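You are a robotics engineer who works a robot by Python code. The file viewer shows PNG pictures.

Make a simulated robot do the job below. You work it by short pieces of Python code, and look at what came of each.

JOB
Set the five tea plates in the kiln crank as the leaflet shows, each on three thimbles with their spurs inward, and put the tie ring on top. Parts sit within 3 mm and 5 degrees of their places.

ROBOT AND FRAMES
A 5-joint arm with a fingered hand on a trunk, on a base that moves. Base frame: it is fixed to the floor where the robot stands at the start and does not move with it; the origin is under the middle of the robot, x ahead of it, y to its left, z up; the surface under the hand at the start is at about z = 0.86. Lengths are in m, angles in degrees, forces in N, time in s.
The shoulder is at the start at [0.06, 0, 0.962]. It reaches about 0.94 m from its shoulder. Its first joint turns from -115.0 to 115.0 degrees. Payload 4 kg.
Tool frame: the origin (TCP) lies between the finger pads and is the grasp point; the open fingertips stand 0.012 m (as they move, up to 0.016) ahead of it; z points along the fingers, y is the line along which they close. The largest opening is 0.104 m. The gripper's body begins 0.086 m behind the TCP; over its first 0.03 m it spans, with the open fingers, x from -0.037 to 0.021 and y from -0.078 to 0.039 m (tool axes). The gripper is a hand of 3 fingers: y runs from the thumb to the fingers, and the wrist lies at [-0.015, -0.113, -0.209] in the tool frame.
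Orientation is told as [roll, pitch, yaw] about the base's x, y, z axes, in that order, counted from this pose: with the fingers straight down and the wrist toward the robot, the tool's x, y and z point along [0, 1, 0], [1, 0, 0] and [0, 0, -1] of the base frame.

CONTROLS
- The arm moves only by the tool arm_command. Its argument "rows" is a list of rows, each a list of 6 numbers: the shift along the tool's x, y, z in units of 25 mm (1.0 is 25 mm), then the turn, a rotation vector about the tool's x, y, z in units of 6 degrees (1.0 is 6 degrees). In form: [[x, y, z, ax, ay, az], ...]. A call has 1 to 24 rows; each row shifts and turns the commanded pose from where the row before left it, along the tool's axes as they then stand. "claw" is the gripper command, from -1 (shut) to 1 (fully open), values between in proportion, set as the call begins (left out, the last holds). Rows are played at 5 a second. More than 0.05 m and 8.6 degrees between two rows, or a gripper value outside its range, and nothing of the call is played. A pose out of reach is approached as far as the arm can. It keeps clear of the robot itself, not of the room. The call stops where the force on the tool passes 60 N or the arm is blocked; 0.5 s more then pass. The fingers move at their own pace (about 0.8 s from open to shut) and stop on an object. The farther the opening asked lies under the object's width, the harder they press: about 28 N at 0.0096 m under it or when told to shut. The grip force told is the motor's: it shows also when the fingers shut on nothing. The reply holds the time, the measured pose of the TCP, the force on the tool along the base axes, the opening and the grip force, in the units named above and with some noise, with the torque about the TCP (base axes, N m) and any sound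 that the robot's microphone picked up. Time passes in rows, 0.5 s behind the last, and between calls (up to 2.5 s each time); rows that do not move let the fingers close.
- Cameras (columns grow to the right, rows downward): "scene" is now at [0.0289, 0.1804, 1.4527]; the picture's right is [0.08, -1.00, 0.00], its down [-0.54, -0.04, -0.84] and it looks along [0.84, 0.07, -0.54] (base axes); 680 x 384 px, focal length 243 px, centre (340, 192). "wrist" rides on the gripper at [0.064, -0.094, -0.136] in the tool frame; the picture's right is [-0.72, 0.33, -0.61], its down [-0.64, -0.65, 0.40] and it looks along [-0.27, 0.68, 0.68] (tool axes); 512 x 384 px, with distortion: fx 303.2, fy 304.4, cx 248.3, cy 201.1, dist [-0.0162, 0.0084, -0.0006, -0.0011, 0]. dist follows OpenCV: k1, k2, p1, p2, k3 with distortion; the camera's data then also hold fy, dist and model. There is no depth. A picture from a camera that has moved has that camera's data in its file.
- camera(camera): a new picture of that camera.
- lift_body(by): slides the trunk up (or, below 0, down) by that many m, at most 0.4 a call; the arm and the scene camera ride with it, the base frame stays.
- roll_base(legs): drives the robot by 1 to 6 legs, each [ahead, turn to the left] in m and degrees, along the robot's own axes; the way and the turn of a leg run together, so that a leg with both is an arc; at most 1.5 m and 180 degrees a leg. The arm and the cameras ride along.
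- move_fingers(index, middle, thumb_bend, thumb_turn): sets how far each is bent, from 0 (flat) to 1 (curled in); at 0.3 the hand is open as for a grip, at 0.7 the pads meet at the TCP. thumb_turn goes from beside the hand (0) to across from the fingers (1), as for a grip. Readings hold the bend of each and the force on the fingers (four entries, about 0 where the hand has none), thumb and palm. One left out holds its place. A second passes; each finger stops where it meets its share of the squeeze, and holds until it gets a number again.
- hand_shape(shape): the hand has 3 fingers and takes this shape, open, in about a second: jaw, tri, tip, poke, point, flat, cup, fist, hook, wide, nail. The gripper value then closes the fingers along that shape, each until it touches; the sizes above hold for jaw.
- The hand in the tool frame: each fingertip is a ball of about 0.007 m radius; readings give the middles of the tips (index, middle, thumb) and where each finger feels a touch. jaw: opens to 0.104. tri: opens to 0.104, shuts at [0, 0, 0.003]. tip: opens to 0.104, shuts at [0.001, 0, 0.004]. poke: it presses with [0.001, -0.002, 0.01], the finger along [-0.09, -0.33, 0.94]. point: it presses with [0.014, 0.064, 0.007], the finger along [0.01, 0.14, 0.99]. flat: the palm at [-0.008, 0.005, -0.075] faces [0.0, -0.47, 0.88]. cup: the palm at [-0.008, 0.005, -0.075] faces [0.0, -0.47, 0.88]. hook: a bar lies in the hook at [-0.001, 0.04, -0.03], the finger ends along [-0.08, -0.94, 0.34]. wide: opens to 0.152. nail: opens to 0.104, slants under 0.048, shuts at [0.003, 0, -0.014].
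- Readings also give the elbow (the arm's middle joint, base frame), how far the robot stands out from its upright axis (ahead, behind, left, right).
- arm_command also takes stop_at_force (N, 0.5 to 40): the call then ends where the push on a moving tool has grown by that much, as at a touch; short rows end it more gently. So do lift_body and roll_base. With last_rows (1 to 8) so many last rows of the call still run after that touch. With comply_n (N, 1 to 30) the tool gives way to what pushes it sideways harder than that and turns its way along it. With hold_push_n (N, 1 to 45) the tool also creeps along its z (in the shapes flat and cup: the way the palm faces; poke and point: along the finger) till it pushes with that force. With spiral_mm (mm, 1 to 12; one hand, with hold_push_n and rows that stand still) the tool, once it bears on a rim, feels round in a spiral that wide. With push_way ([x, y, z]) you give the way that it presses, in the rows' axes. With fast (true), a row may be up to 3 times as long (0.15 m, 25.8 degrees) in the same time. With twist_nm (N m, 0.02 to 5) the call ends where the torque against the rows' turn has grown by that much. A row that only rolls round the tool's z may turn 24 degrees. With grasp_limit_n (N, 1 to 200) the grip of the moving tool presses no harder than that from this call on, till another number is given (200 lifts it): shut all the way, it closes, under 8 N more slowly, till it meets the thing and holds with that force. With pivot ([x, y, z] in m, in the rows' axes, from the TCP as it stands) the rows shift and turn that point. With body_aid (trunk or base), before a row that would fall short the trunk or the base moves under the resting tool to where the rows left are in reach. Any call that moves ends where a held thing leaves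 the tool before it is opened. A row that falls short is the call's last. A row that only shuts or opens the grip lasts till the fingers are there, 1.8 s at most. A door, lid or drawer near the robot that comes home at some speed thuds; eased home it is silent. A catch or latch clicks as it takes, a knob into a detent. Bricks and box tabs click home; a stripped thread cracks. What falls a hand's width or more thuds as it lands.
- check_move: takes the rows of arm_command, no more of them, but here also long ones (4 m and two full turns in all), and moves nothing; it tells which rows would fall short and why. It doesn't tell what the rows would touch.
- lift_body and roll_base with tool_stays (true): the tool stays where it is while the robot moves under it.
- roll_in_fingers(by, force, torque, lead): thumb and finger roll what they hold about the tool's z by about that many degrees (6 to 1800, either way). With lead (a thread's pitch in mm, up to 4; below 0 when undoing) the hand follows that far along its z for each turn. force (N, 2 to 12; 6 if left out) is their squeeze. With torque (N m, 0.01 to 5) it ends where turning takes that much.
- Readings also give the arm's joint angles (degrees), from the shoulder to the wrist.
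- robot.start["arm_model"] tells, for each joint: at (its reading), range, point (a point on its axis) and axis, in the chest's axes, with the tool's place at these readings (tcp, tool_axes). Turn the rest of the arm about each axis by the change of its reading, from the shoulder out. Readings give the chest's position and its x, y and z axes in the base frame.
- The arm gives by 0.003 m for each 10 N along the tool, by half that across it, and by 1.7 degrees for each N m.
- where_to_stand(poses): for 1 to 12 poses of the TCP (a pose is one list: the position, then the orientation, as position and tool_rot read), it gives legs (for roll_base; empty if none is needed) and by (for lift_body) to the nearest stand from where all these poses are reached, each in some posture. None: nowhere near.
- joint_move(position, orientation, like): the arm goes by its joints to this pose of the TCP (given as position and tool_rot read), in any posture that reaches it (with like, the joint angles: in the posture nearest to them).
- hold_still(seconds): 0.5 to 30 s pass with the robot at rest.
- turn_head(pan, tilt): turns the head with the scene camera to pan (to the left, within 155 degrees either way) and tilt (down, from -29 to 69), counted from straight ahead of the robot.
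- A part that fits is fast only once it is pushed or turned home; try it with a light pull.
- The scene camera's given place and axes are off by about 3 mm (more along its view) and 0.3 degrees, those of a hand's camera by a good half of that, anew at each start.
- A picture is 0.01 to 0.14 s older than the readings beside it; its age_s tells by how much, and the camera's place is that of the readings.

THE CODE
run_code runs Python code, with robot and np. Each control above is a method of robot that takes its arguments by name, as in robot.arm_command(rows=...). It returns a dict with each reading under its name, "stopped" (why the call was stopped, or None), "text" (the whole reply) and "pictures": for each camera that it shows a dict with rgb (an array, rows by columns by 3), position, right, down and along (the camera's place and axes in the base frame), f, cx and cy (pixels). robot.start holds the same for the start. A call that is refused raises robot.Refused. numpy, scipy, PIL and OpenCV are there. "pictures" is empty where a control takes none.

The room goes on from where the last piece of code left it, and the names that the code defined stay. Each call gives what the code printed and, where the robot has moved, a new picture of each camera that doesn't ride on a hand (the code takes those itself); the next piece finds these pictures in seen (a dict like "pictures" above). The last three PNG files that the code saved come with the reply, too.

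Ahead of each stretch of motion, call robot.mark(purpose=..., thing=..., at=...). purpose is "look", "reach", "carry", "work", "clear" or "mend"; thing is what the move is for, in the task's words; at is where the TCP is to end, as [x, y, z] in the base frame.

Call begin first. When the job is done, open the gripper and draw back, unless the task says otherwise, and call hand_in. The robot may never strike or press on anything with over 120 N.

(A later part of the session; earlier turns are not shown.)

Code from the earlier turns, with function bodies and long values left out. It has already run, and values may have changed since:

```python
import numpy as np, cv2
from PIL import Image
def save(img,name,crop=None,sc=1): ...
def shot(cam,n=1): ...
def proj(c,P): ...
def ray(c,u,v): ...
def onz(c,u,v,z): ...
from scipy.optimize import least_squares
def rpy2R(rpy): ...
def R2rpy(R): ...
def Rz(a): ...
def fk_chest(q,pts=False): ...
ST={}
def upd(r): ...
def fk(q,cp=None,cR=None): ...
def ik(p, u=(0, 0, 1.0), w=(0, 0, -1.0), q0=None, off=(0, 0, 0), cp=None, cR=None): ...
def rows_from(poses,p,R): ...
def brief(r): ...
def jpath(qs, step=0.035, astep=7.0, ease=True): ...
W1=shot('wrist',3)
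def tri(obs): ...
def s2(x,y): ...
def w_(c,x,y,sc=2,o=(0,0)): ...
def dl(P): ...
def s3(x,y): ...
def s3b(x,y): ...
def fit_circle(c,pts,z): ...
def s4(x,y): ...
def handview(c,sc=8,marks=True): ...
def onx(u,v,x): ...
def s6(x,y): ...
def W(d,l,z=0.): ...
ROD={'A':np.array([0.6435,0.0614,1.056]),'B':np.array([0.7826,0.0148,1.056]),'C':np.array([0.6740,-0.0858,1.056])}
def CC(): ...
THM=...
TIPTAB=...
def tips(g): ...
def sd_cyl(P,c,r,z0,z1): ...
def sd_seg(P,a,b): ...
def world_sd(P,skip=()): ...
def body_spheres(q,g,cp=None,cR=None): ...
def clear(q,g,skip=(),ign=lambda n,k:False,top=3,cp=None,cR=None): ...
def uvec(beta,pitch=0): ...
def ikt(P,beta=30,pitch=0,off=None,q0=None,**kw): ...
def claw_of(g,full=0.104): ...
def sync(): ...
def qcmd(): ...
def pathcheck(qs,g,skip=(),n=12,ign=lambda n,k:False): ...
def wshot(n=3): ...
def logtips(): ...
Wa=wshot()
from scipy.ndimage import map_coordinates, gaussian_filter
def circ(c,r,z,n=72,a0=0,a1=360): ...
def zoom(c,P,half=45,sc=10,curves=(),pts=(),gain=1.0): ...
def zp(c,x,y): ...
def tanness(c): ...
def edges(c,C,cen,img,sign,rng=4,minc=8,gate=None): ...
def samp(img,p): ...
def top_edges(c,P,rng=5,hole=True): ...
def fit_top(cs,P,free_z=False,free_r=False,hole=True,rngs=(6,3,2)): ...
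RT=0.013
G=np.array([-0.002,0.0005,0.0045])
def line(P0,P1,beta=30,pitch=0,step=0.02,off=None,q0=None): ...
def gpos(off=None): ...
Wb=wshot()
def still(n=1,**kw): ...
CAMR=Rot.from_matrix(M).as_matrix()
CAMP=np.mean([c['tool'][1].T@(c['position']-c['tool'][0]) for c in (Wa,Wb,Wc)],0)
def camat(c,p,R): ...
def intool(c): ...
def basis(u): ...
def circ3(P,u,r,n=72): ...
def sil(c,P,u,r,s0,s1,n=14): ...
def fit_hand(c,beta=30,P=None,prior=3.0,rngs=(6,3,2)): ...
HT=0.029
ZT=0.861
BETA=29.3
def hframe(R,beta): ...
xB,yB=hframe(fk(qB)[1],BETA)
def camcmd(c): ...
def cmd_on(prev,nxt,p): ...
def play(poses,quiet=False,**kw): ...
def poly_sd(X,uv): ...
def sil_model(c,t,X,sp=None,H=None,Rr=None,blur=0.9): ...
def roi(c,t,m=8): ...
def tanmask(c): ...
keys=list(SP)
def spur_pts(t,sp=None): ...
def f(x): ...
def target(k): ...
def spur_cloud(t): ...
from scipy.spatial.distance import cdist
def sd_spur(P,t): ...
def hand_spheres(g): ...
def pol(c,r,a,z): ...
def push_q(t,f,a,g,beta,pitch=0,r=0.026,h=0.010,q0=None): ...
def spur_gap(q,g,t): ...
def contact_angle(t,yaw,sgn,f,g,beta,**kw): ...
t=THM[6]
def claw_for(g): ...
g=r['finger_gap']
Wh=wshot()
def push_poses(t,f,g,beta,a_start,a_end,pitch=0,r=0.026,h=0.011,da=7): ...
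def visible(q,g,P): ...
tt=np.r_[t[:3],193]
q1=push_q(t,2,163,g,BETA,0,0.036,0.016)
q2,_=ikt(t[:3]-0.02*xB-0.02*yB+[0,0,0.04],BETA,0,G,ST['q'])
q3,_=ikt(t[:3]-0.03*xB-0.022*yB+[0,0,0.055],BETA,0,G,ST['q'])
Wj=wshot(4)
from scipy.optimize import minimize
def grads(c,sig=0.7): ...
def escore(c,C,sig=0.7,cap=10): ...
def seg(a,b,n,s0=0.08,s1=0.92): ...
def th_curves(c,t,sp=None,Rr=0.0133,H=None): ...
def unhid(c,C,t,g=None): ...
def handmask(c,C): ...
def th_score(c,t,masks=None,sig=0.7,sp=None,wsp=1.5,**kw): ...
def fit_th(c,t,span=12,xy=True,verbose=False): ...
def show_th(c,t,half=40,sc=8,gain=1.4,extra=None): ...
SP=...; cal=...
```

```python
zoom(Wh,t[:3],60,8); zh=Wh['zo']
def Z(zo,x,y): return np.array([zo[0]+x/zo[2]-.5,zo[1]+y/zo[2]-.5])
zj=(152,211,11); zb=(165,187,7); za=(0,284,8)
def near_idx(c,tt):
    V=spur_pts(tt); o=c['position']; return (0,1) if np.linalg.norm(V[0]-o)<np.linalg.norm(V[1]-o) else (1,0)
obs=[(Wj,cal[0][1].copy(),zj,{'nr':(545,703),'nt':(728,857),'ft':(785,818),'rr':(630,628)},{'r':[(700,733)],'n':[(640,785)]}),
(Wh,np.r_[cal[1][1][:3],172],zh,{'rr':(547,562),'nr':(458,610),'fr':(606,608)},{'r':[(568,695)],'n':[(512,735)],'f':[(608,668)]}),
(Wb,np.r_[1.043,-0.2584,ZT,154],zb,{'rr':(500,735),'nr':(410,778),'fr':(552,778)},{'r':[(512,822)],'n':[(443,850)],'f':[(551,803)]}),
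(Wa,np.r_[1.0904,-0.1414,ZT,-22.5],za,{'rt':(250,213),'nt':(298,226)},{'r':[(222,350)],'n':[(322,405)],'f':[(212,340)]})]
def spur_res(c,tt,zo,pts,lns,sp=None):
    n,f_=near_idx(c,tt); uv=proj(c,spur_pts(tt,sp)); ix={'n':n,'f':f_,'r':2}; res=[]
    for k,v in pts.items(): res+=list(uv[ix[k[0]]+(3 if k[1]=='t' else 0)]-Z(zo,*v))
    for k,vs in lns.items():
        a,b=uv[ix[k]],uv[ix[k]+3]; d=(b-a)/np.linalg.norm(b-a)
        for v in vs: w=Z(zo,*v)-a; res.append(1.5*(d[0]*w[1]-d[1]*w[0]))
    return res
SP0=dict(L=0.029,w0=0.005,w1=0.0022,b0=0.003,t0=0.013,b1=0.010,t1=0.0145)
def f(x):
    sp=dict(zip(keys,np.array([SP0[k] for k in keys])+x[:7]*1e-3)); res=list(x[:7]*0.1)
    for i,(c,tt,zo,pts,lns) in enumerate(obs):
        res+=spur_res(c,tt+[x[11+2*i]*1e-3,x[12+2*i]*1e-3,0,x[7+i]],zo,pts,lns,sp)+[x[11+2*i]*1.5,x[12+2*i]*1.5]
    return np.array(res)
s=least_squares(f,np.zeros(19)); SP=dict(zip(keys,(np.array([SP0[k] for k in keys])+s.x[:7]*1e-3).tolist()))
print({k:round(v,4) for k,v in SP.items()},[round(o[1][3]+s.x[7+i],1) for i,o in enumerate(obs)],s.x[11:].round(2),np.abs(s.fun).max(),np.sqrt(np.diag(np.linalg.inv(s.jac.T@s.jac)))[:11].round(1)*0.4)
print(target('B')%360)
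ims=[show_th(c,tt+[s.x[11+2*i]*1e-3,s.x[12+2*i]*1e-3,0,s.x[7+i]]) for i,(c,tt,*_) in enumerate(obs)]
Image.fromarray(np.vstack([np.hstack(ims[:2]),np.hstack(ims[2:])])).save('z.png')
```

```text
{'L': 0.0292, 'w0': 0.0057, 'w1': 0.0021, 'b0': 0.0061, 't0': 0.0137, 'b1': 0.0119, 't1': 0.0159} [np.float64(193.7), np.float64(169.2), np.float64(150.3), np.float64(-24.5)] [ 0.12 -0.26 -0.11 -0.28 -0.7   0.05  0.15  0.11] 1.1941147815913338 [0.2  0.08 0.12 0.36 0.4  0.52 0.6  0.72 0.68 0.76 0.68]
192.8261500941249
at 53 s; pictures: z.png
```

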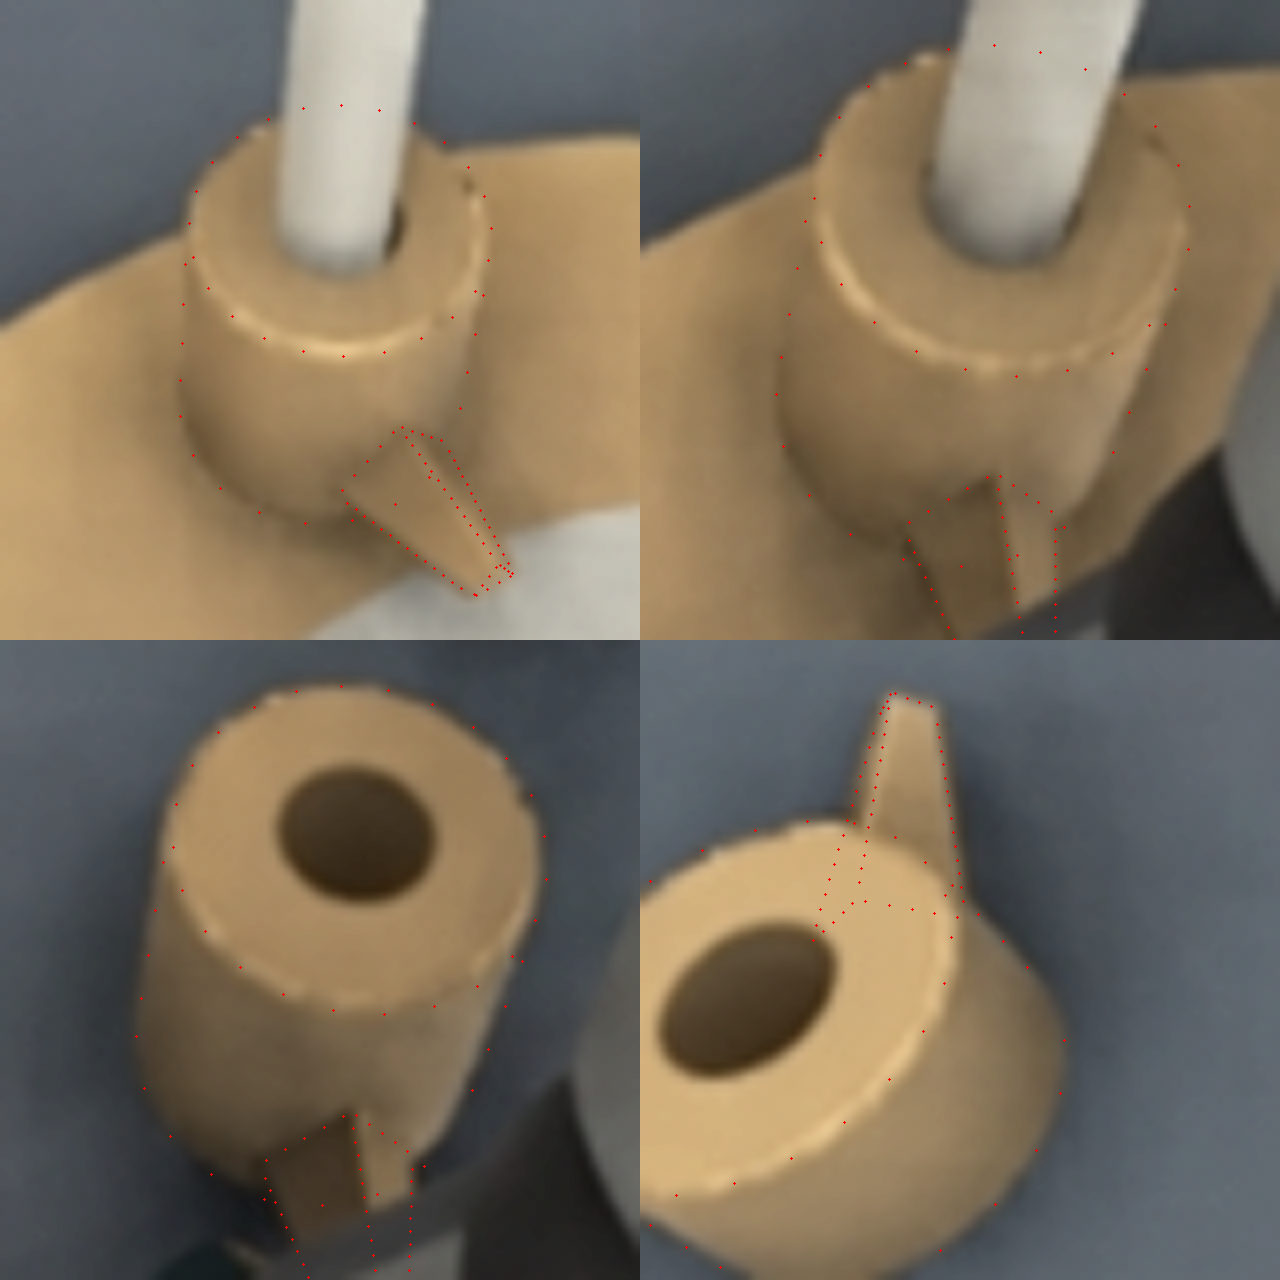

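```python
THM[6][3]=193.7; THM[6][:2]=[0.784,0.0168]
def az_of(P,cp=None,cR=None):
    cp=ST['cp'] if cp is None else cp; cR=ST['cR'] if cR is None else cR
    s=cp+cR@np.array([0.06,0,0]); return np.degrees(np.arctan2(P[1]-s[1],P[0]-s[0]))
def view_q(t,beta=25,dx=-0.035,dy=-0.025,dz=0.07,q0=None):
    q,e=ikt(t[:3]+[0,0,dz],beta,0,G,q0); a,b=hframe(fk(q)[1],beta)
    q,e=ikt(t[:3]+dx*a+dy*b+[0,0,dz],beta,0,G,q); assert e<1,e; return q
t=THM[4]; qv=view_q(t,22); print(qv.round(1),visible(qv,0.06,np.r_[spur_pts(t),circ(t,RT,t[2]+HT,8)]))
P0=gpos(); qa,_=ikt(P0+[0.005,0.005,0.08],BETA,0,G,ST['q']); qb,_=ikt([0.775,0.03,1.10],BETA,0,G,ST['q']); qc,_=ikt([0.90,0.19,1.07],26,0,G,ST['q'])
qs=[qcmd(),qa,qb,qc,qv]; print(pathcheck(qs,0.0827)); print(pathcheck(qs[:3],0.0827))
```

```text
[-7.9 66.6 59.5 11.7 33.9] 0.017779663668466433
[(17.7, 'rodB', 'i0'), (25.7, 'rodC', 'palm'), (26.7, 'rodA', 'roll'), (29.7, 'th6', 'i0')]
[(17.4, 'rodB', 'i0'), (25.7, 'rodC', 'palm'), (26.7, 'rodA', 'roll'), (29.7, 'th6', 'i0')]
at 53 s; pictures: none, as the robot has not moved
```

```python
def go(qs,g,minc=4,skip=(),step=0.04,astep=7.5,ign=lambda n,k:False,**kw):
    qs=[qcmd()]+list(qs); pc=pathcheck(qs,g,skip,ign=ign); print('clear',pc); assert pc[0][0]>=minc
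    return play(jpath(qs,step=step,astep=astep),**kw)
def wshot(n=3):
    c=shot('wrist',n); c['tool']=(ST['p'].copy(),ST['R'].copy()); c['q']=ST['q'].copy(); c['cmd']=ST['cmd']; c['gap']=ST['r']['finger_gap']
    c['rep']=np.array(c['position']); cc=camcmd(c); c['dev']=(c['rep']-cc['position'])*1000
    c['position']=0.3*c['rep']+0.7*cc['position']
    return c
def fit_table(c,t,wide=True):
    t=np.array(t,float); m_all=tanmask(c)
    uv=proj(c,t[:3]+[0,0,0.015])[0]; n,lab,st,cen=cv2.connectedComponentsWithStats((m_all>0.5).astype(np.uint8))
    k=1+np.argmin(np.linalg.norm(cen[1:]-uv,axis=1)+1e3*(st[1:,4]<80)); t[:2]=onz(c,*cen[k],t[2]+0.015)[:2]
    own=cv2.dilate((lab==k).astype(np.uint8),np.ones((5,5),np.uint8))
    X,sl=roi(c,t); m=(m_all*own)[sl].ravel()
    f=lambda x:sil_model(c,np.r_[x[:2],t[2],x[2]],X,Rr=0.0134)-m
    ys=np.arange(0,360,10) if wide else t[3]+np.arange(-20,21,10); y0=ys[np.argmin([(f(np.r_[t[:2],y])**2).sum() for y in ys])]
    s=least_squares(f,np.r_[t[:2],y0],x_scale=[1e-3,1e-3,2],loss='soft_l1',f_scale=0.2)
    return np.r_[s.x[:2],t[2],(s.x[2]+180)%360-180]
robot.mark(purpose='reach',thing='thimble',at=list(map(float,t[:3]+[0,0,0.021])))
r=go([qa,qb,qc,qv],0.0827); Wk=wshot(); t4=fit_table(Wk,t); print(t4,Wk['dev'],fit_top([Wk],t4[:3]+[0,0,HT],free_r=True))
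Image.fromarray(show_th(Wk,t4,45,9)).save('z.png'); save(Wk['rgb'],'w.png',None,2)
```

```text
clear [(17.7, 'rodB', 'i0'), (25.7, 'rodC', 'palm'), (26.7, 'rodA', 'roll'), (29.7, 'th6', 'i0')]
t 56.8 p [1.0116, 0.3266, 0.9341] rot [21.8, 0.0, -6.9] F [0.5, 0.8, -0.3] gap 0.0827 grip 0.0 stop None
[ 1.05074024  0.35994389  0.861      98.50067084] [ 0.24009026  0.08834996 -1.77977387] (array([1.05023622, 0.35983218, 0.89      ]), array([0.01293278, 0.00551596]), [(69, 40)], np.float64(0.17602205859875744))
at 57 s; pictures: scene, z.png, w.png
```

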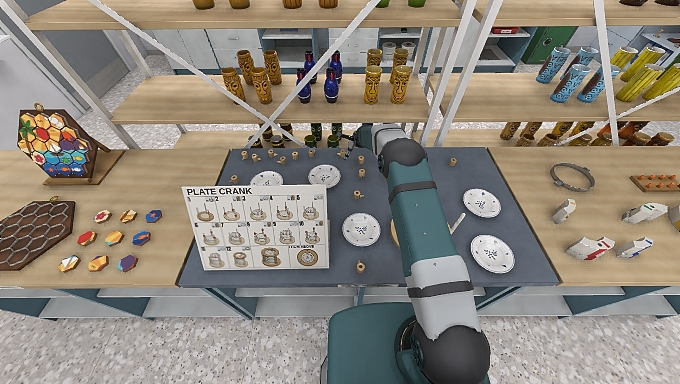

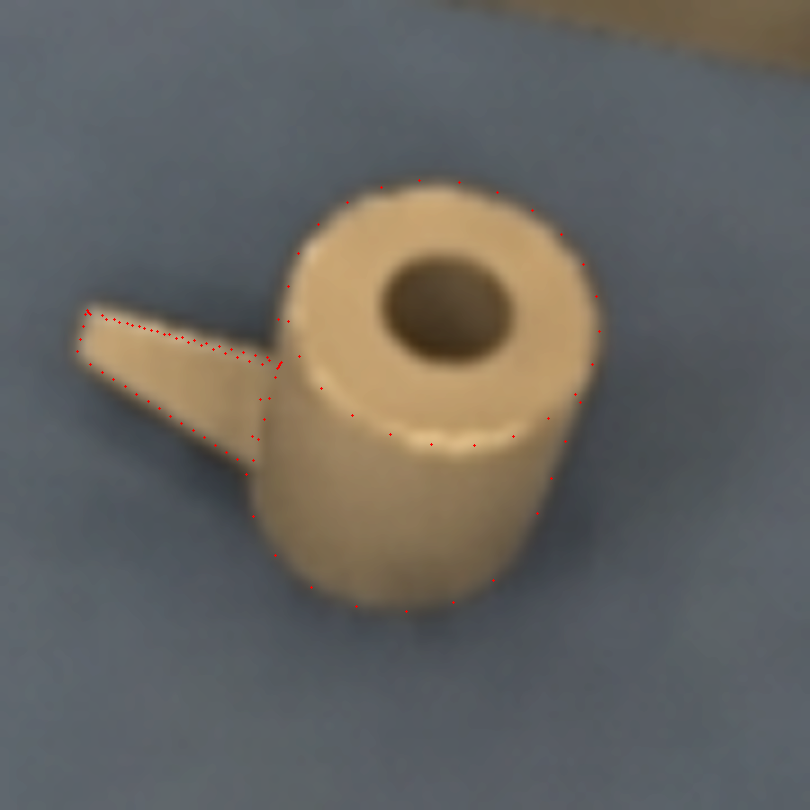

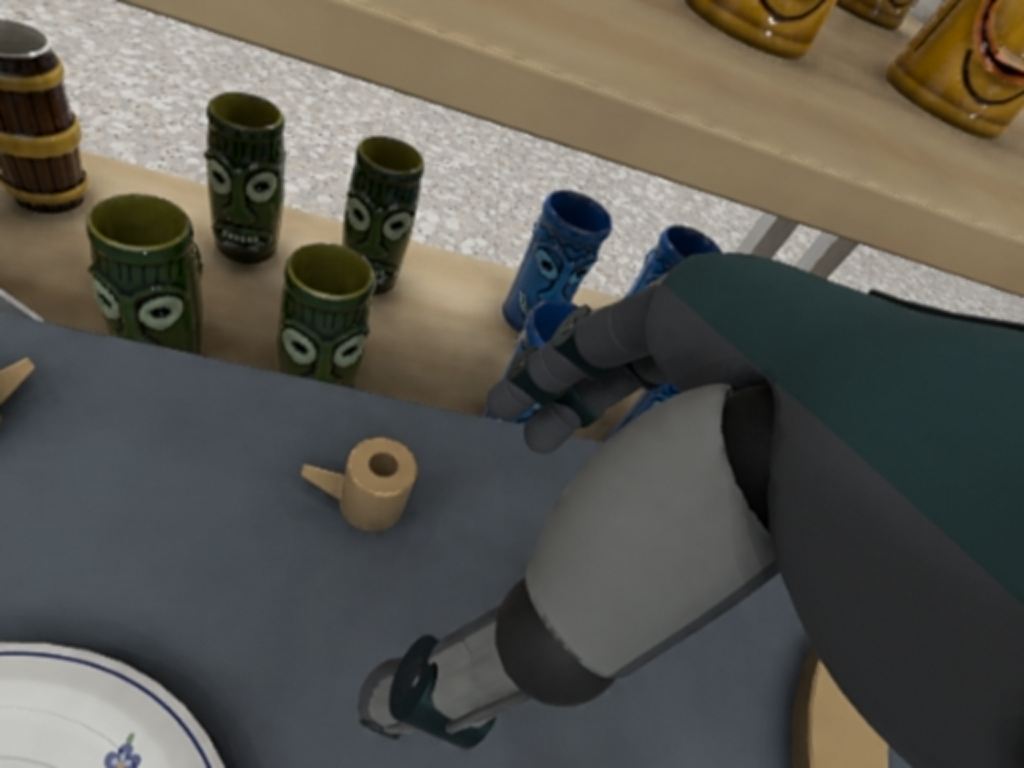

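```python
THM[4]=t4.copy(); THM[4][:2]=(t4[:2]+[1.05024,0.35983])/2
G=np.array([-0.0012,-0.0028,0.0042]); GH=0.0205   # grasp centre in tool, its height over the thimble's foot
def stand(back=0.,turn=0.):
    return ST['cp']-back*ST['cR'][:,0],Rz(turn)@ST['cR']
def yaw_at(P,beta=30,cp=None,cR=None,q0=None):
    q,e=ikt(P,beta,0,G,q0,cp=cp,cR=cR); R=fk(q,cp,cR)[1]; return np.degrees(np.arctan2(R[1,1],R[0,1])),q,e
def wrap(a): return (a+180)%360-180
BACK=0.092; cpb,cRb=stand(BACK)
for k in 'ABC':
    for z in (0.905,1.0,1.03,1.085):
        y,q,e=yaw_at([*ROD[k][:2],z],30,cpb,cRb); print(k,z,round(y,1),q.round(0),round(e,1),clear(q,0.03,cp=cpb,cR=cRb) if z<0.91 else '')
yp,q,e=yaw_at(THM[4][:3]+[0,0,GH]); print(yp,q.round(1),e)
yC=yaw_at([*ROD['C'][:2],0.905],30,cpb,cRb)[0]; want=target('C')+yp-yC; print('want',want,'turn',wrap(want-THM[4][3]))
COR=0.007
def turned(t,dy,d=None):
    d=COR if d is None else d; a0=np.radians(t[3]); a1=np.radians(t[3]+dy)
    return np.array([t[0]+d*(np.cos(a1)-np.cos(a0)),t[1]+d*(np.sin(a1)-np.sin(a0)),t[2],t[3]+dy])
def plan_push(k,dy,f,g,beta,pitch=0,r=0.026,h=0.012,d=None,q0=None,lead=9,da=8,chk=True):
    t0=THM[k].copy(); sg=np.sign(dy); n=max(1,int(np.ceil(abs(dy)/da))); kw=dict(pitch=pitch,r=r,h=h)
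    def qq(t,a):
        q,e=ikt(pol(t,r,a,t[2]+h),beta,pitch,tips(g)[f],q0 if q0 is not None else np.array([0,50,80,10,beta*1.45]))
        if e>1: raise ValueError('ik')
        return q
    def ca(t):
        prev=None
        for x in np.arange(70,4,-3.):
            dd=spur_gap(qq(t,t[3]-sg*x),g,t)
            if dd<=0:
                if prev is None: raise ValueError('start')
                return x+3*(-dd)/(prev-dd)
            prev=dd
        raise ValueError('miss')
    o0=ca(t0); o1=ca(turned(t0,dy,d)); qs=[qq(t0,t0[3]-sg*(o0+lead))]; ts=[t0]
    for s in list(np.linspace(0,1,n+1)[1:-1])+[1-min(2.,abs(dy)/n/2)/abs(dy),1]:
        t=turned(t0,dy*s,d); qs.append(qq(t,t[3]-sg*(o0+(o1-o0)*s))); ts.append(t)
    worst=[]
    if chk:
        for i in sorted({0,len(qs)//2,len(qs)-1}):
            THM[k]=ts[i]; worst+=clear(qs[i],g,skip=('sp%d'%k,),top=3)
        THM[k]=t0
    return qs,ts[-1],sorted(worst)[:3],(round(o0),round(o1))
dy=wrap(want-THM[4][3])
for f,g,b in [(1,0.045,10),(1,0.06,10),(1,0.045,15),(1,0.06,15),(1,0.06,20),(0,0.06,15),(2,0.06,15)]:
  for r_ in (0.026,0.028):
    try: print(f,g,b,r_,plan_push(4,dy,f,g,b,r=r_)[2:])
    except ValueError as e: print(f,g,b,e)
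```

```text
A 0.905 -32.4 [ 11.  40. 140. -47.  44.] 0.0 [(4.6, 'rodA', 't0'), (9.5, 'base', 'm0'), (32.0, 'table', 'm0')]
A 1.0 -32.4 [ 11.  20. 144. -30.  44.] 0.0 
A 1.03 -32.4 [ 11.  14. 145. -24.  44.] 0.0 
A 1.085 -32.4 [ 11.   3. 143. -13.  44.] 0.0 
B 0.905 -37.2 [ 15.  47. 114. -27.  44.] 0.0 [(-4.0, 'th6', 't0'), (4.6, 'rodB', 't0'), (9.5, 'base', 'm0')]
B 1.0 -37.2 [ 15.  33. 117. -16.  44.] 0.0 
B 1.03 -37.2 [ 15.  29. 118. -13.  44.] 0.0 
B 1.085 -37.2 [ 15.  22. 117.  -5.  44.] 0.0 
C 0.905 -50.2 [ 28.  41. 133. -41.  44.] 0.0 [(4.6, 'rodC', 't0'), (9.5, 'base', 'm0'), (32.0, 'table', 'm0')]
C 1.0 -50.2 [ 28.  23. 137. -26.  44.] 0.0 
C 1.03 -50.2 [ 28.  18. 137. -21.  44.] 0.0 
C 1.085 -50.2 [ 28.   9. 136. -11.  44.] 0.0 
-13.02454344635709 [-8.9 83.1 37.1 13.5 43.8] 2.270642680413564e-11
want 110.4806615951012 turn 11.979990753055858
1 0.045 10 ik
1 0.045 10 ik
1 0.06 10 ik
1 0.06 10 ik
1 0.045 15 ik
1 0.045 15 ik
1 0.06 15 ik
1 0.06 15 ik
1 0.06 20 0.026 ([(0.6, 'th4', 'm1'), (1.0, 'th4', 'm1'), (4.4, 'th4', 'm1')], (23, 23))
1 0.06 20 0.028 ([(1.7, 'th4', 'm1'), (2.1, 'th4', 'm1'), (5.0, 'table', 'm0')], (20, 20))
0 0.06 15 0.026 ([(-11.4, 'th4', 'm0'), (-11.1, 'th4', 'm0'), (-6.1, 'th4', 'm0')], (23, 23))
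0 0.06 15 ik
2 0.06 15 ik
2 0.06 15 ik
at 57 s; pictures: none, as the robot has not moved
```

```python
def search_push(k,dy,fs=(1,2),gs=(0.05,0.0732,0.0827,0.1035),bs=(10,15,20,25,30),ps_=(0,),rs=(0.027,),hs=(0.012,),show=5,**kw):
    out=[]
    for f in fs:
      for g in gs:
        for b in bs:
          for p in ps_:
            for r_ in rs:
              for h in hs:
                try: res=plan_push(k,dy,f,g,b,p,r_,h,**kw); out.append((res[2][0][0],f,g,b,p,r_,h,res[2],res[3]))
                except ValueError: pass
    out.sort(key=lambda x:-x[0])
    for o in out[:show]: print(o)
    return out
import time; t_=time.time()
o=search_push(4,dy,fs=(1,),gs=(0.06,0.0732,0.0827,0.1035),bs=(10,14,18),ps_=(0,3)); print(time.time()-t_)
```

```text
(3.7, 1, 0.06, 14, 3, 0.027, 0.012, [(3.7, 'th4', 'm1'), (4.0, 'th4', 'm1'), (5.0, 'table', 'm0')], (21, 21))
(2.9, 1, 0.0732, 10, 3, 0.027, 0.012, [(2.9, 'pl3', 't0'), (3.9, 'pl3', 't0'), (4.0, 'table', 't0')], (21, 21))
(2.1, 1, 0.06, 18, 3, 0.027, 0.012, [(2.1, 'th4', 'm1'), (2.4, 'th4', 'm1'), (5.0, 'table', 'm0')], (21, 21))
(0.5, 1, 0.0732, 14, 3, 0.027, 0.012, [(0.5, 'pl3', 't0'), (1.7, 'pl3', 't0'), (2.7, 'th4', 'm1')], (21, 21))
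(0.3, 1, 0.0732, 14, 0, 0.027, 0.012, [(0.3, 'pl3', 't0'), (1.4, 'pl3', 't0'), (2.9, 'th4', 'm1')], (21, 21))
20.607993125915527
at 57 s; pictures: none, as the robot has not moved
```

```python
def qshift(q,dP):
    p,R=fk(q); u=R.T@np.array([0,0,-1.]); q2,e=ik(p+np.array(dP),u,(0,0,-1.),q); assert e<1,e; return q2
def claw_for(g): return float(np.interp(g,[0,0.0732,0.0827,0.1035],[-1,claw_of(0.07),0.6008,1]))
g=0.06; qs,tn,cl,_=plan_push(4,dy,1,g,14,3,0.027,0.012)
robot.mark(purpose='work',thing='thimble spur, turned to suit its rod',at=list(map(float,fk(qs[-1])[0])))
r=go([qshift(qs[0],[0,0,0.035]),qs[0]],g,minc=2,skip=('sp4',),step=0.025,claw=claw_for(g)); logtips()
r=play([fk(q) for q in qs[1:]]); Wl=wshot(); THM[4]=tn
t4=fit_table(Wl,tn,False); print(tn,t4,Wl['dev'])
Image.fromarray(show_th(Wl,t4,50,9)).save('z.png')
```

```text
clear [(5.0, 'table', 'm0'), (6.0, 'th4', 'm0'), (18.3, 'shelf', 'm2'), (24.4, 'pl3', 't1')]
t 58.5 p [1.0224, 0.3909, 0.8769] rot [14.0, -3.1, 7.2] F [0.2, -0.2, 0.5] gap 0.0579 grip 0.1 stop None
gap 0.0579 bend [0.47, 0.48, 0.49, 1.0] tips [[0.0062, 0.0358, 0.0037], [-0.0103, 0.0363, 0.0044], [-0.0004, -0.0368, 0.0027]] ff [0.1, 0.0, 0.0, 0.0, 0.1, 0.1]
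t 59.4 p [1.0129, 0.3918, 0.8769] rot [14.0, -3.0, 7.6] F [0.0, 0.9, 0.2] gap 0.0579 grip 0.1 stop None
[  1.04907563   0.35952138   0.861      110.4806616 ] [  1.05597268   0.37572095   0.861      161.82888194] [-1.97848216 -0.36968106 -1.3274924 ]
at 59 s; pictures: scene, z.png
```

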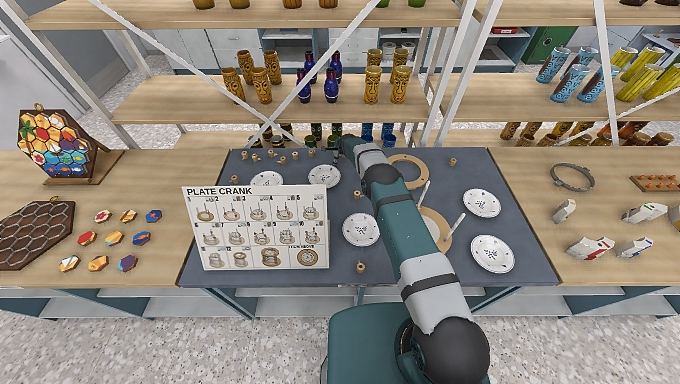

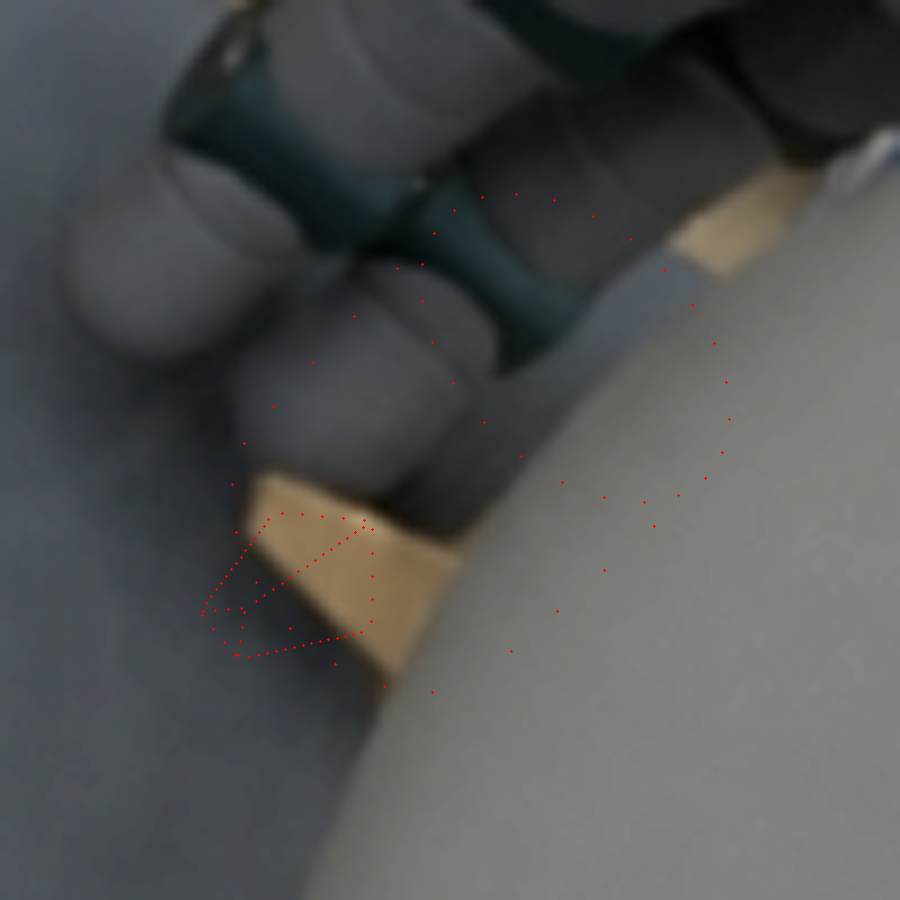

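```python
TIPTAB[0.0579]=np.array([[0.0062,0.0358,0.0040],[-0.0108,0.0358,0.0044],[-0.0003,-0.0364,0.0028]])
def claw_for(g): return float(np.interp(g,[0,0.0579,0.0732,0.0827,0.1035],[-1,0.1035,claw_of(0.07),0.6008,1]))
def fit_table2(c,t,span=20):
    # top circle by edges, then the spur's direction by silhouette, skipping what the hand hides
    t=np.array(t,float); P,rr,n,e=fit_top([c],t[:3]+[0,0,HT],rngs=(8,4,2)); t[:2]=P[:2]
    X,sl=roi(c,t); m=tanmask(c)[sl].ravel(); ct=intool(c); S,N=hand_spheres(c['gap']); S=S[:45]
    uv=proj(ct,S[:,:3]); rad=(S[:,3]+0.003)*c['f']/((S[:,:3]-CAMP)@CAMR[:,2]); free=((cdist(X,uv)-rad).min(1)>0)|(m>0.5)
    X=X[free];m=m[free]
    f=lambda x:sil_model(c,np.r_[t[:2]+x[:2]*1e-3,t[2],x[2]],X,Rr=0.0134)-m
    ys=t[3]+np.arange(-span,span+1,5); y0=ys[np.argmin([(f(np.r_[0,0,y])**2).sum() for y in ys])]
    s=least_squares(lambda x:np.r_[f(x),x[:2]*1.0],np.r_[0,0,y0],loss='soft_l1',f_scale=0.2)
    return np.r_[t[:2]+s.x[:2]*0.5e-3,t[2],wrap(s.x[2])]
qg,_=ikt(tn[:3]+[0,0,GH],30,0,G,ST['q'])
q1=push_q(tn,1,70,0.066,18,2,0.036,0.016); q2=push_q(tn,1,25,0.07,25,1,0.042,0.017)
robot.mark(purpose='reach',thing='thimble',at=list(map(float,fk(qg)[0])))
r=go([q1,q2,qg],0.066,minc=-1,step=0.025,claw=claw_for(0.0732)); Wm=wshot(); t4=fit_table2(Wm,tn); print(tn,t4,Wm['dev'])
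Image.fromarray(show_th(Wm,t4,55,8)).save('z.png')
```

```text
clear [(0.2, 'shelf', 'i1'), (3.6, 'sp4', 'm0'), (5.1, 'table', 'm0'), (5.3, 'th4', 'm1')]
t 60.8 p [1.0527, 0.3556, 0.8844] rot [29.8, -0.1, -13.2] F [0.2, -0.4, -0.5] gap 0.0698 grip 0.0 stop None
[  1.04907563   0.35952138   0.861      110.4806616 ] [  1.04764274   0.36125691   0.861      107.98080713] [ 0.18980798 -1.45866904 -2.87472671]
at 61 s; pictures: scene, z.png
```

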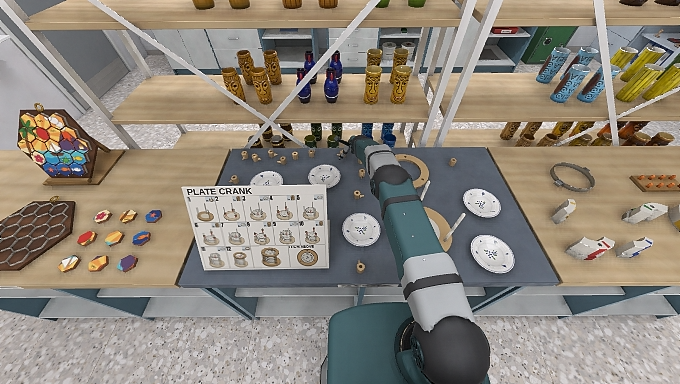

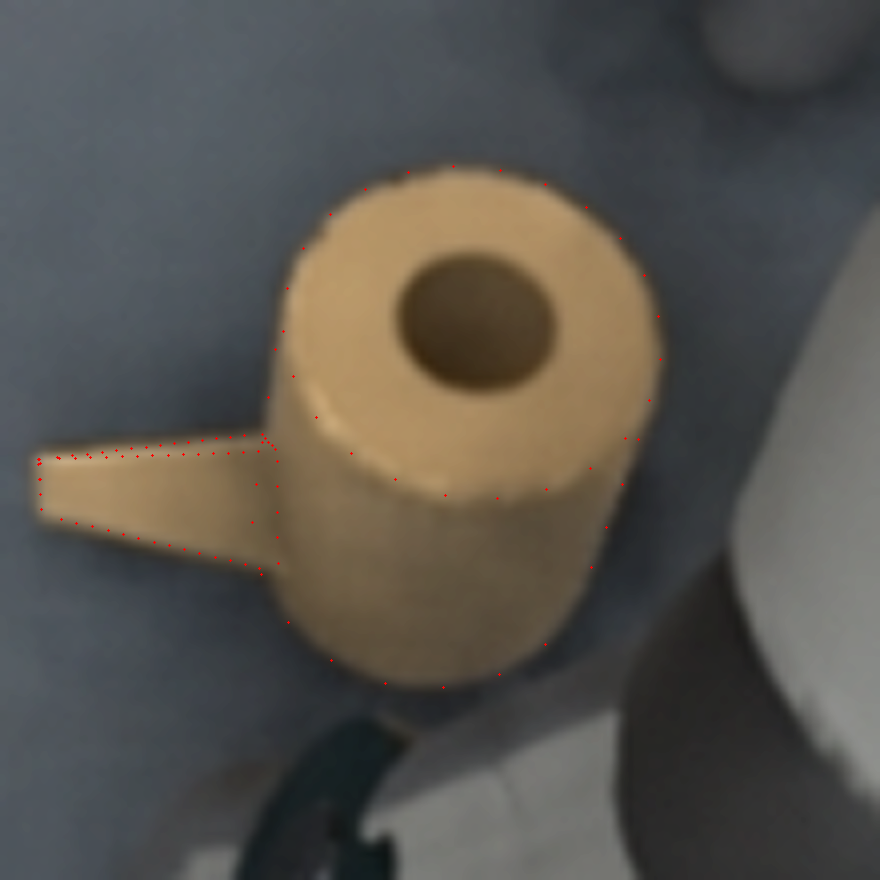

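```python
def centre_and_close(c,beta=30,up_want=None,lim=6,show=True):
    up_want=HT-GH if up_want is None else up_want
    x,n,e=fit_hand(c,beta,rngs=(8,4,2)); u=uvec(beta); a,b=basis(u); d=x[:3]-G; dx,dy_,up=d@a,d@b,-d@u
    print('in hand before: x',round(dx*1e3,1),'y',round(dy_*1e3,1),'up',round(up*1e3,1),n,x[3:].round(1))
    assert abs(dx)<0.006 and abs(dy_)<0.007 and abs(up-up_want)<0.006 and n[0]>20 and n[1]>20
    R=ST['cmd'][1]; P=gpos()+R@(a*dx+b*dy_)+[0,0,0.6*(up-up_want)]
    return play(line(gpos(),P,beta)*2,claw=-1,grasp_limit_n=lim)
def inhand(c,beta=30,yaw0=None):
    x,n,e=fit_hand(c,beta); u=uvec(beta); a,b=basis(u); d=x[:3]-G
    print('in hand: x',round(d@a*1e3,1),'y',round(d@b*1e3,1),'up',round(-d@u*1e3,1),n,'tilt',x[3:].round(1)); return x
r=centre_and_close(Wm); logtips()
robot.mark(purpose='carry',thing='thimble',at=[float(ROD['C'][0]),float(ROD['C'][1]),0.905])
held=THM.pop(4)
r=play(line(gpos(),gpos()+[-0.012,-0.004,0.04],step=0.025)); Wn=wshot(); x=inhand(Wn)
def held_t(c,x,beta,yaw):
    p,R=c['cmd']; top=p+R@x[:3]; return np.r_[top-[0,0,HT],yaw]
cc=camcmd(Wn); cc['tool']=Wn['cmd']; th=fit_table2(cc,held_t(Wn,x,30,108),10); print(th,'hand yaw',np.degrees(np.arctan2(Wn['cmd'][1][1,1],Wn['cmd'][1][0,1])))
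Image.fromarray(show_th(cc,th,55,8)).save('z.png')
```

```text
in hand before: x 1.8 y -3.0 up 10.8 [47, 40, 22] [30.2  4. ]
t 61.7 p [1.0493, 0.3594, 0.886] rot [29.9, 0.0, -12.9] F [0.4, 0.5, -0.8] gap 0.0539 grip 0.0 stop None
gap 0.0539 bend [0.48, 0.51, 0.5, 1.0] tips [[0.0056, 0.0359, 0.0041], [-0.0112, 0.0317, 0.0042], [-0.0003, -0.0328, 0.0026]] ff [0.0, 0.1, 0.0, 0.1, 0.0, 0.1]
t 62.7 p [1.0352, 0.3552, 0.9247] rot [30.0, 0.1, -13.0] F [0.0, 0.8, -0.3] gap 0.0242 grip 0.1 stop None
in hand: x -3.5 y -22.2 up 51.1 [7, 3, 8] tilt [31.7 -1. ]
[  1.01691996   0.36163386   0.94493415 147.80666723] hand yaw -12.772804346677685
at 63 s; pictures: scene, z.png
```

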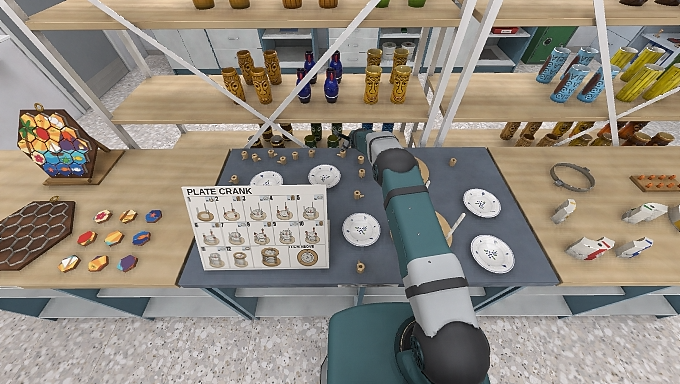

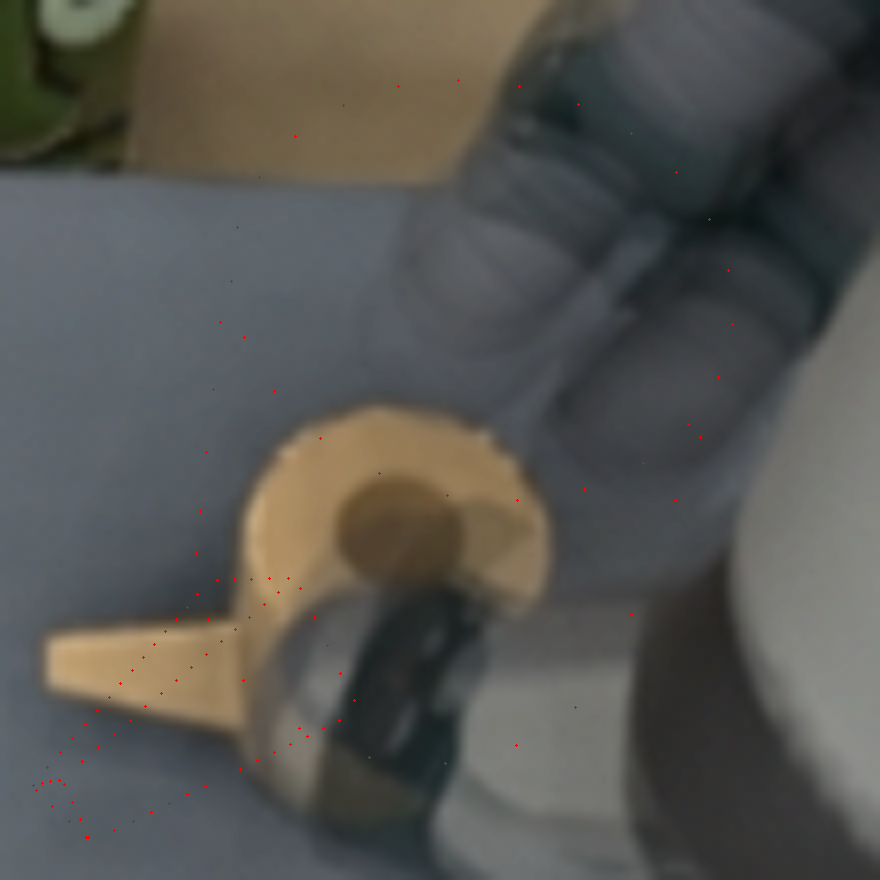

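```python
THM[4]=held.copy(); THM[4][:2]=t4[:2]; THM[4][3]=108
Pg=gpos()-np.array([-0.012,-0.004,0.04])
robot.mark(purpose='mend',thing='thimble missed by the grip',at=list(map(float,Pg)))
r=play(line(gpos(),Pg+[0,0,0.034],step=0.007),claw=claw_for(0.058),grasp_limit_n=200); assert r['finger_gap']>0.045
r=play(line(gpos(),Pg,step=0.017)); Wm=wshot(); t4=fit_table2(Wm,THM[4]); print(t4)
def centre_and_close(c,beta=30,up_want=None,lim=6):
    up_want=HT-GH if up_want is None else up_want
    x,n,e=fit_hand(c,beta,rngs=(8,4,2)); u=uvec(beta); a,b=basis(u); d=x[:3]-G; dx,dy_,up=d@a,d@b,-d@u
    print('before closing: x',round(dx*1e3,1),'y',round(dy_*1e3,1),'up',round(up*1e3,1),n,x[3:].round(1))
    assert abs(dx)<0.006 and abs(dy_)<0.007 and abs(up-up_want)<0.006 and n[0]>20 and n[1]>20
    R=ST['cmd'][1]; P=gpos()+R@(a*dx+b*dy_)+[0,0,0.6*(up-up_want)]
    if max(abs(dx),abs(dy_)*0.6,abs(up-up_want)*0.5)>0.0012: play(line(gpos(),P,beta),claw=claw_for(0.04),quiet=True)
    r=still(1,claw=-1,grasp_limit_n=lim)
    if r['grip_force']<lim*0.7: r=still(2)
    assert r['grip_force']>lim*0.7 and 0.011<r['finger_gap']<0.024
    return r
r=centre_and_close(Wm); logtips()
robot.mark(purpose='carry',thing='thimble',at=[float(ROD['C'][0]),float(ROD['C'][1]),0.905])
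held=THM.pop(4)
r=play(line(gpos(),gpos()+[-0.012,-0.004,0.04],step=0.025)); Wn=wshot(); x=inhand(Wn)
cc=camcmd(Wn); cc['tool']=Wn['cmd']; th=fit_table2(cc,held_t(Wn,x,30,108),10); print(th,'hand yaw',np.degrees(np.arctan2(Wn['cmd'][1][1,1],Wn['cmd'][1][0,1])))
Image.fromarray(show_th(cc,th,55,8)).save('z.png')
```

```text
t 64.2 p [1.049, 0.3589, 0.9188] rot [29.8, -0.1, -12.9] F [-0.3, -0.2, -0.4] gap 0.055 grip 0.0 stop None
t 65.0 p [1.0476, 0.3582, 0.8856] rot [29.8, -0.1, -12.8] F [-0.6, 0.1, -1.0] gap 0.0571 grip 0.0 stop None
[  1.04783866   0.36052684   0.861      107.77048176]
before closing: x -0.5 y 1.6 up 8.8 [48, 40, 22] [30.2  3.3]
t 67.3 p [1.0475, 0.3593, 0.8867] rot [29.8, -0.1, -12.9] F [-0.1, 0.3, 0.5] gap 0.0196 grip 6.1 stop None
gap 0.0196 bend [0.62, 0.63, 0.62, 1.0] tips [[0.0056, 0.0176, 0.0037], [-0.0112, 0.0164, 0.0036], [0.0002, -0.0179, 0.0028]] ff [3.1, 2.3, 0.1, 0.0, 5.6, 0.0]
t 68.2 p [1.0354, 0.3561, 0.927] rot [30.0, -0.1, -12.7] F [1.0, -0.2, -0.1] gap 0.0203 grip 6.2 stop None
in hand: x -0.4 y 3.2 up 7.9 [60, 40, 14] tilt [29.7  5.5]
[  1.03738037   0.35694621   0.90173125 107.05540675] hand yaw -12.763040007775368
at 68 s; pictures: scene, z.png
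```

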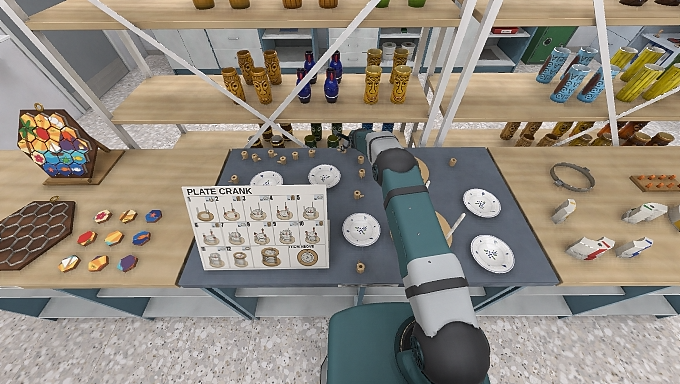

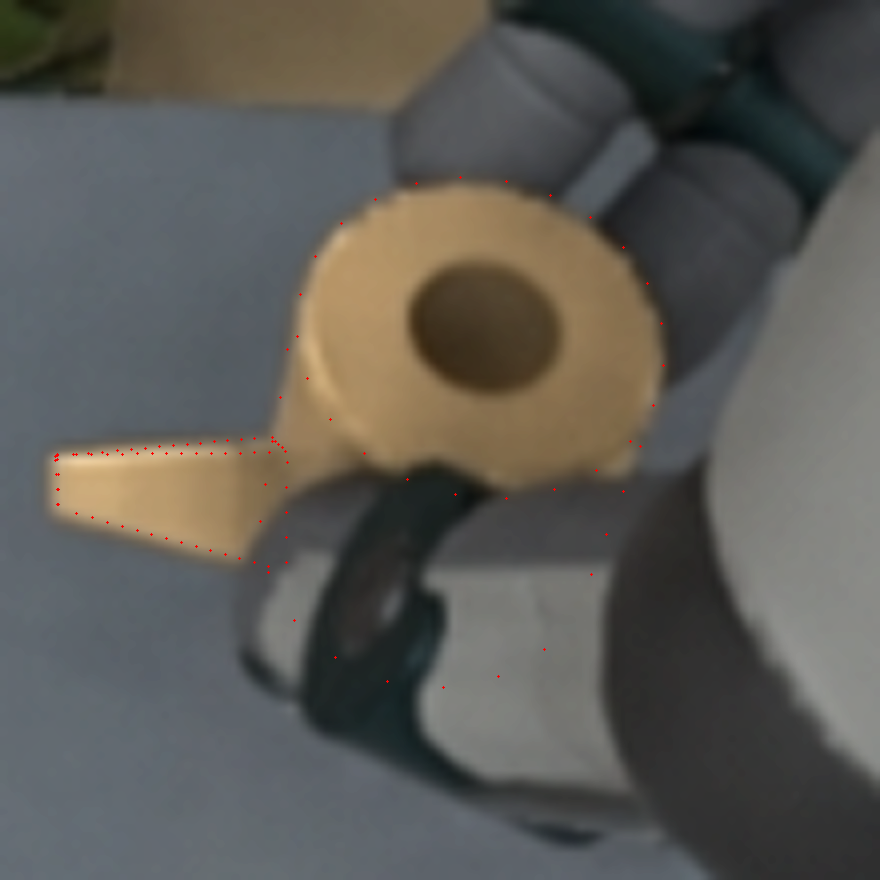

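```python
BETA=29.0; PIT=1.5; HB=x[:3]+HT*uvec(29.5,1.5); BACK=0.15
cpb,cRb=stand(BACK); C_=ROD['C']
qC,e=ikt(C_+[0,0,0.014],BETA,PIT,HB,cp=cpb,cR=cRb); xC,yC=hframe(fk(qC,cpb,cRb)[1],BETA); print(np.degrees(np.arctan2(yC[1],yC[0])))
qv,e=ikt(C_-0.04*xC-0.005*yC+[0,0,0.03],BETA,PIT,HB,cp=cpb,cR=cRb)
q1,_=ikt([0.95,0.24,1.07],30,0,HB,ST['q'])
r=go([q1,qv],0.02,minc=10)
def roll(legs,**kw):
    q=qcmd(); cp0,cR0=ST['cp'].copy(),ST['cR'].copy(); p,R=ST['cmd']
    r=upd(robot.roll_base(legs=legs,**kw)); T=ST['cR']@cR0.T; ST['cmd']=(ST['cp']+T@(p-cp0),T@R); brief(r)
    print('base',r['robot x, y, heading'],'chest',r['chest position'],dl(ST['cp']),'meas-cmd',((ST['p']-ST['cmd'][0])*1e3).round(1)); return r
r=roll([[-BACK,0]])
Wd=wshot(); print(Wd['dev'])
Image.fromarray(zoom(Wd,C_,50,9,pts=[C_],gain=1.2)).save('z.png'); print(Wd['zo']); save(Wd['rgb'],'w.png',None,2)
```

```text
-45.36567584793195
clear [(30.0, 'shelf', 'i2'), (50.0, 'table', 'm0'), (58.5, 'rodB', 't0'), (61.4, 'sp3', 'm0')]
t 72.1 p [0.7898, -0.0791, 1.1119] rot [28.9, -1.4, -48.8] F [-0.5, 0.3, -0.7] gap 0.0203 grip 6.4 stop None
t 73.7 p [0.6409, -0.1112, 1.1116] rot [29.0, -1.4, -48.9] F [-0.6, -0.2, -0.1] gap 0.0203 grip 5.6 stop None
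base [0.0857, -0.0078, 11.5] chest [0.0836, -0.0068, 1.2004] [ 0.08  -0.024  1.2  ] meas-cmd [ 0.6 -0.7  1.8]
[ 0.97541675 -1.00371821  1.40300293]
(120, 224, 9)
at 74 s; pictures: scene, z.png, w.png
```

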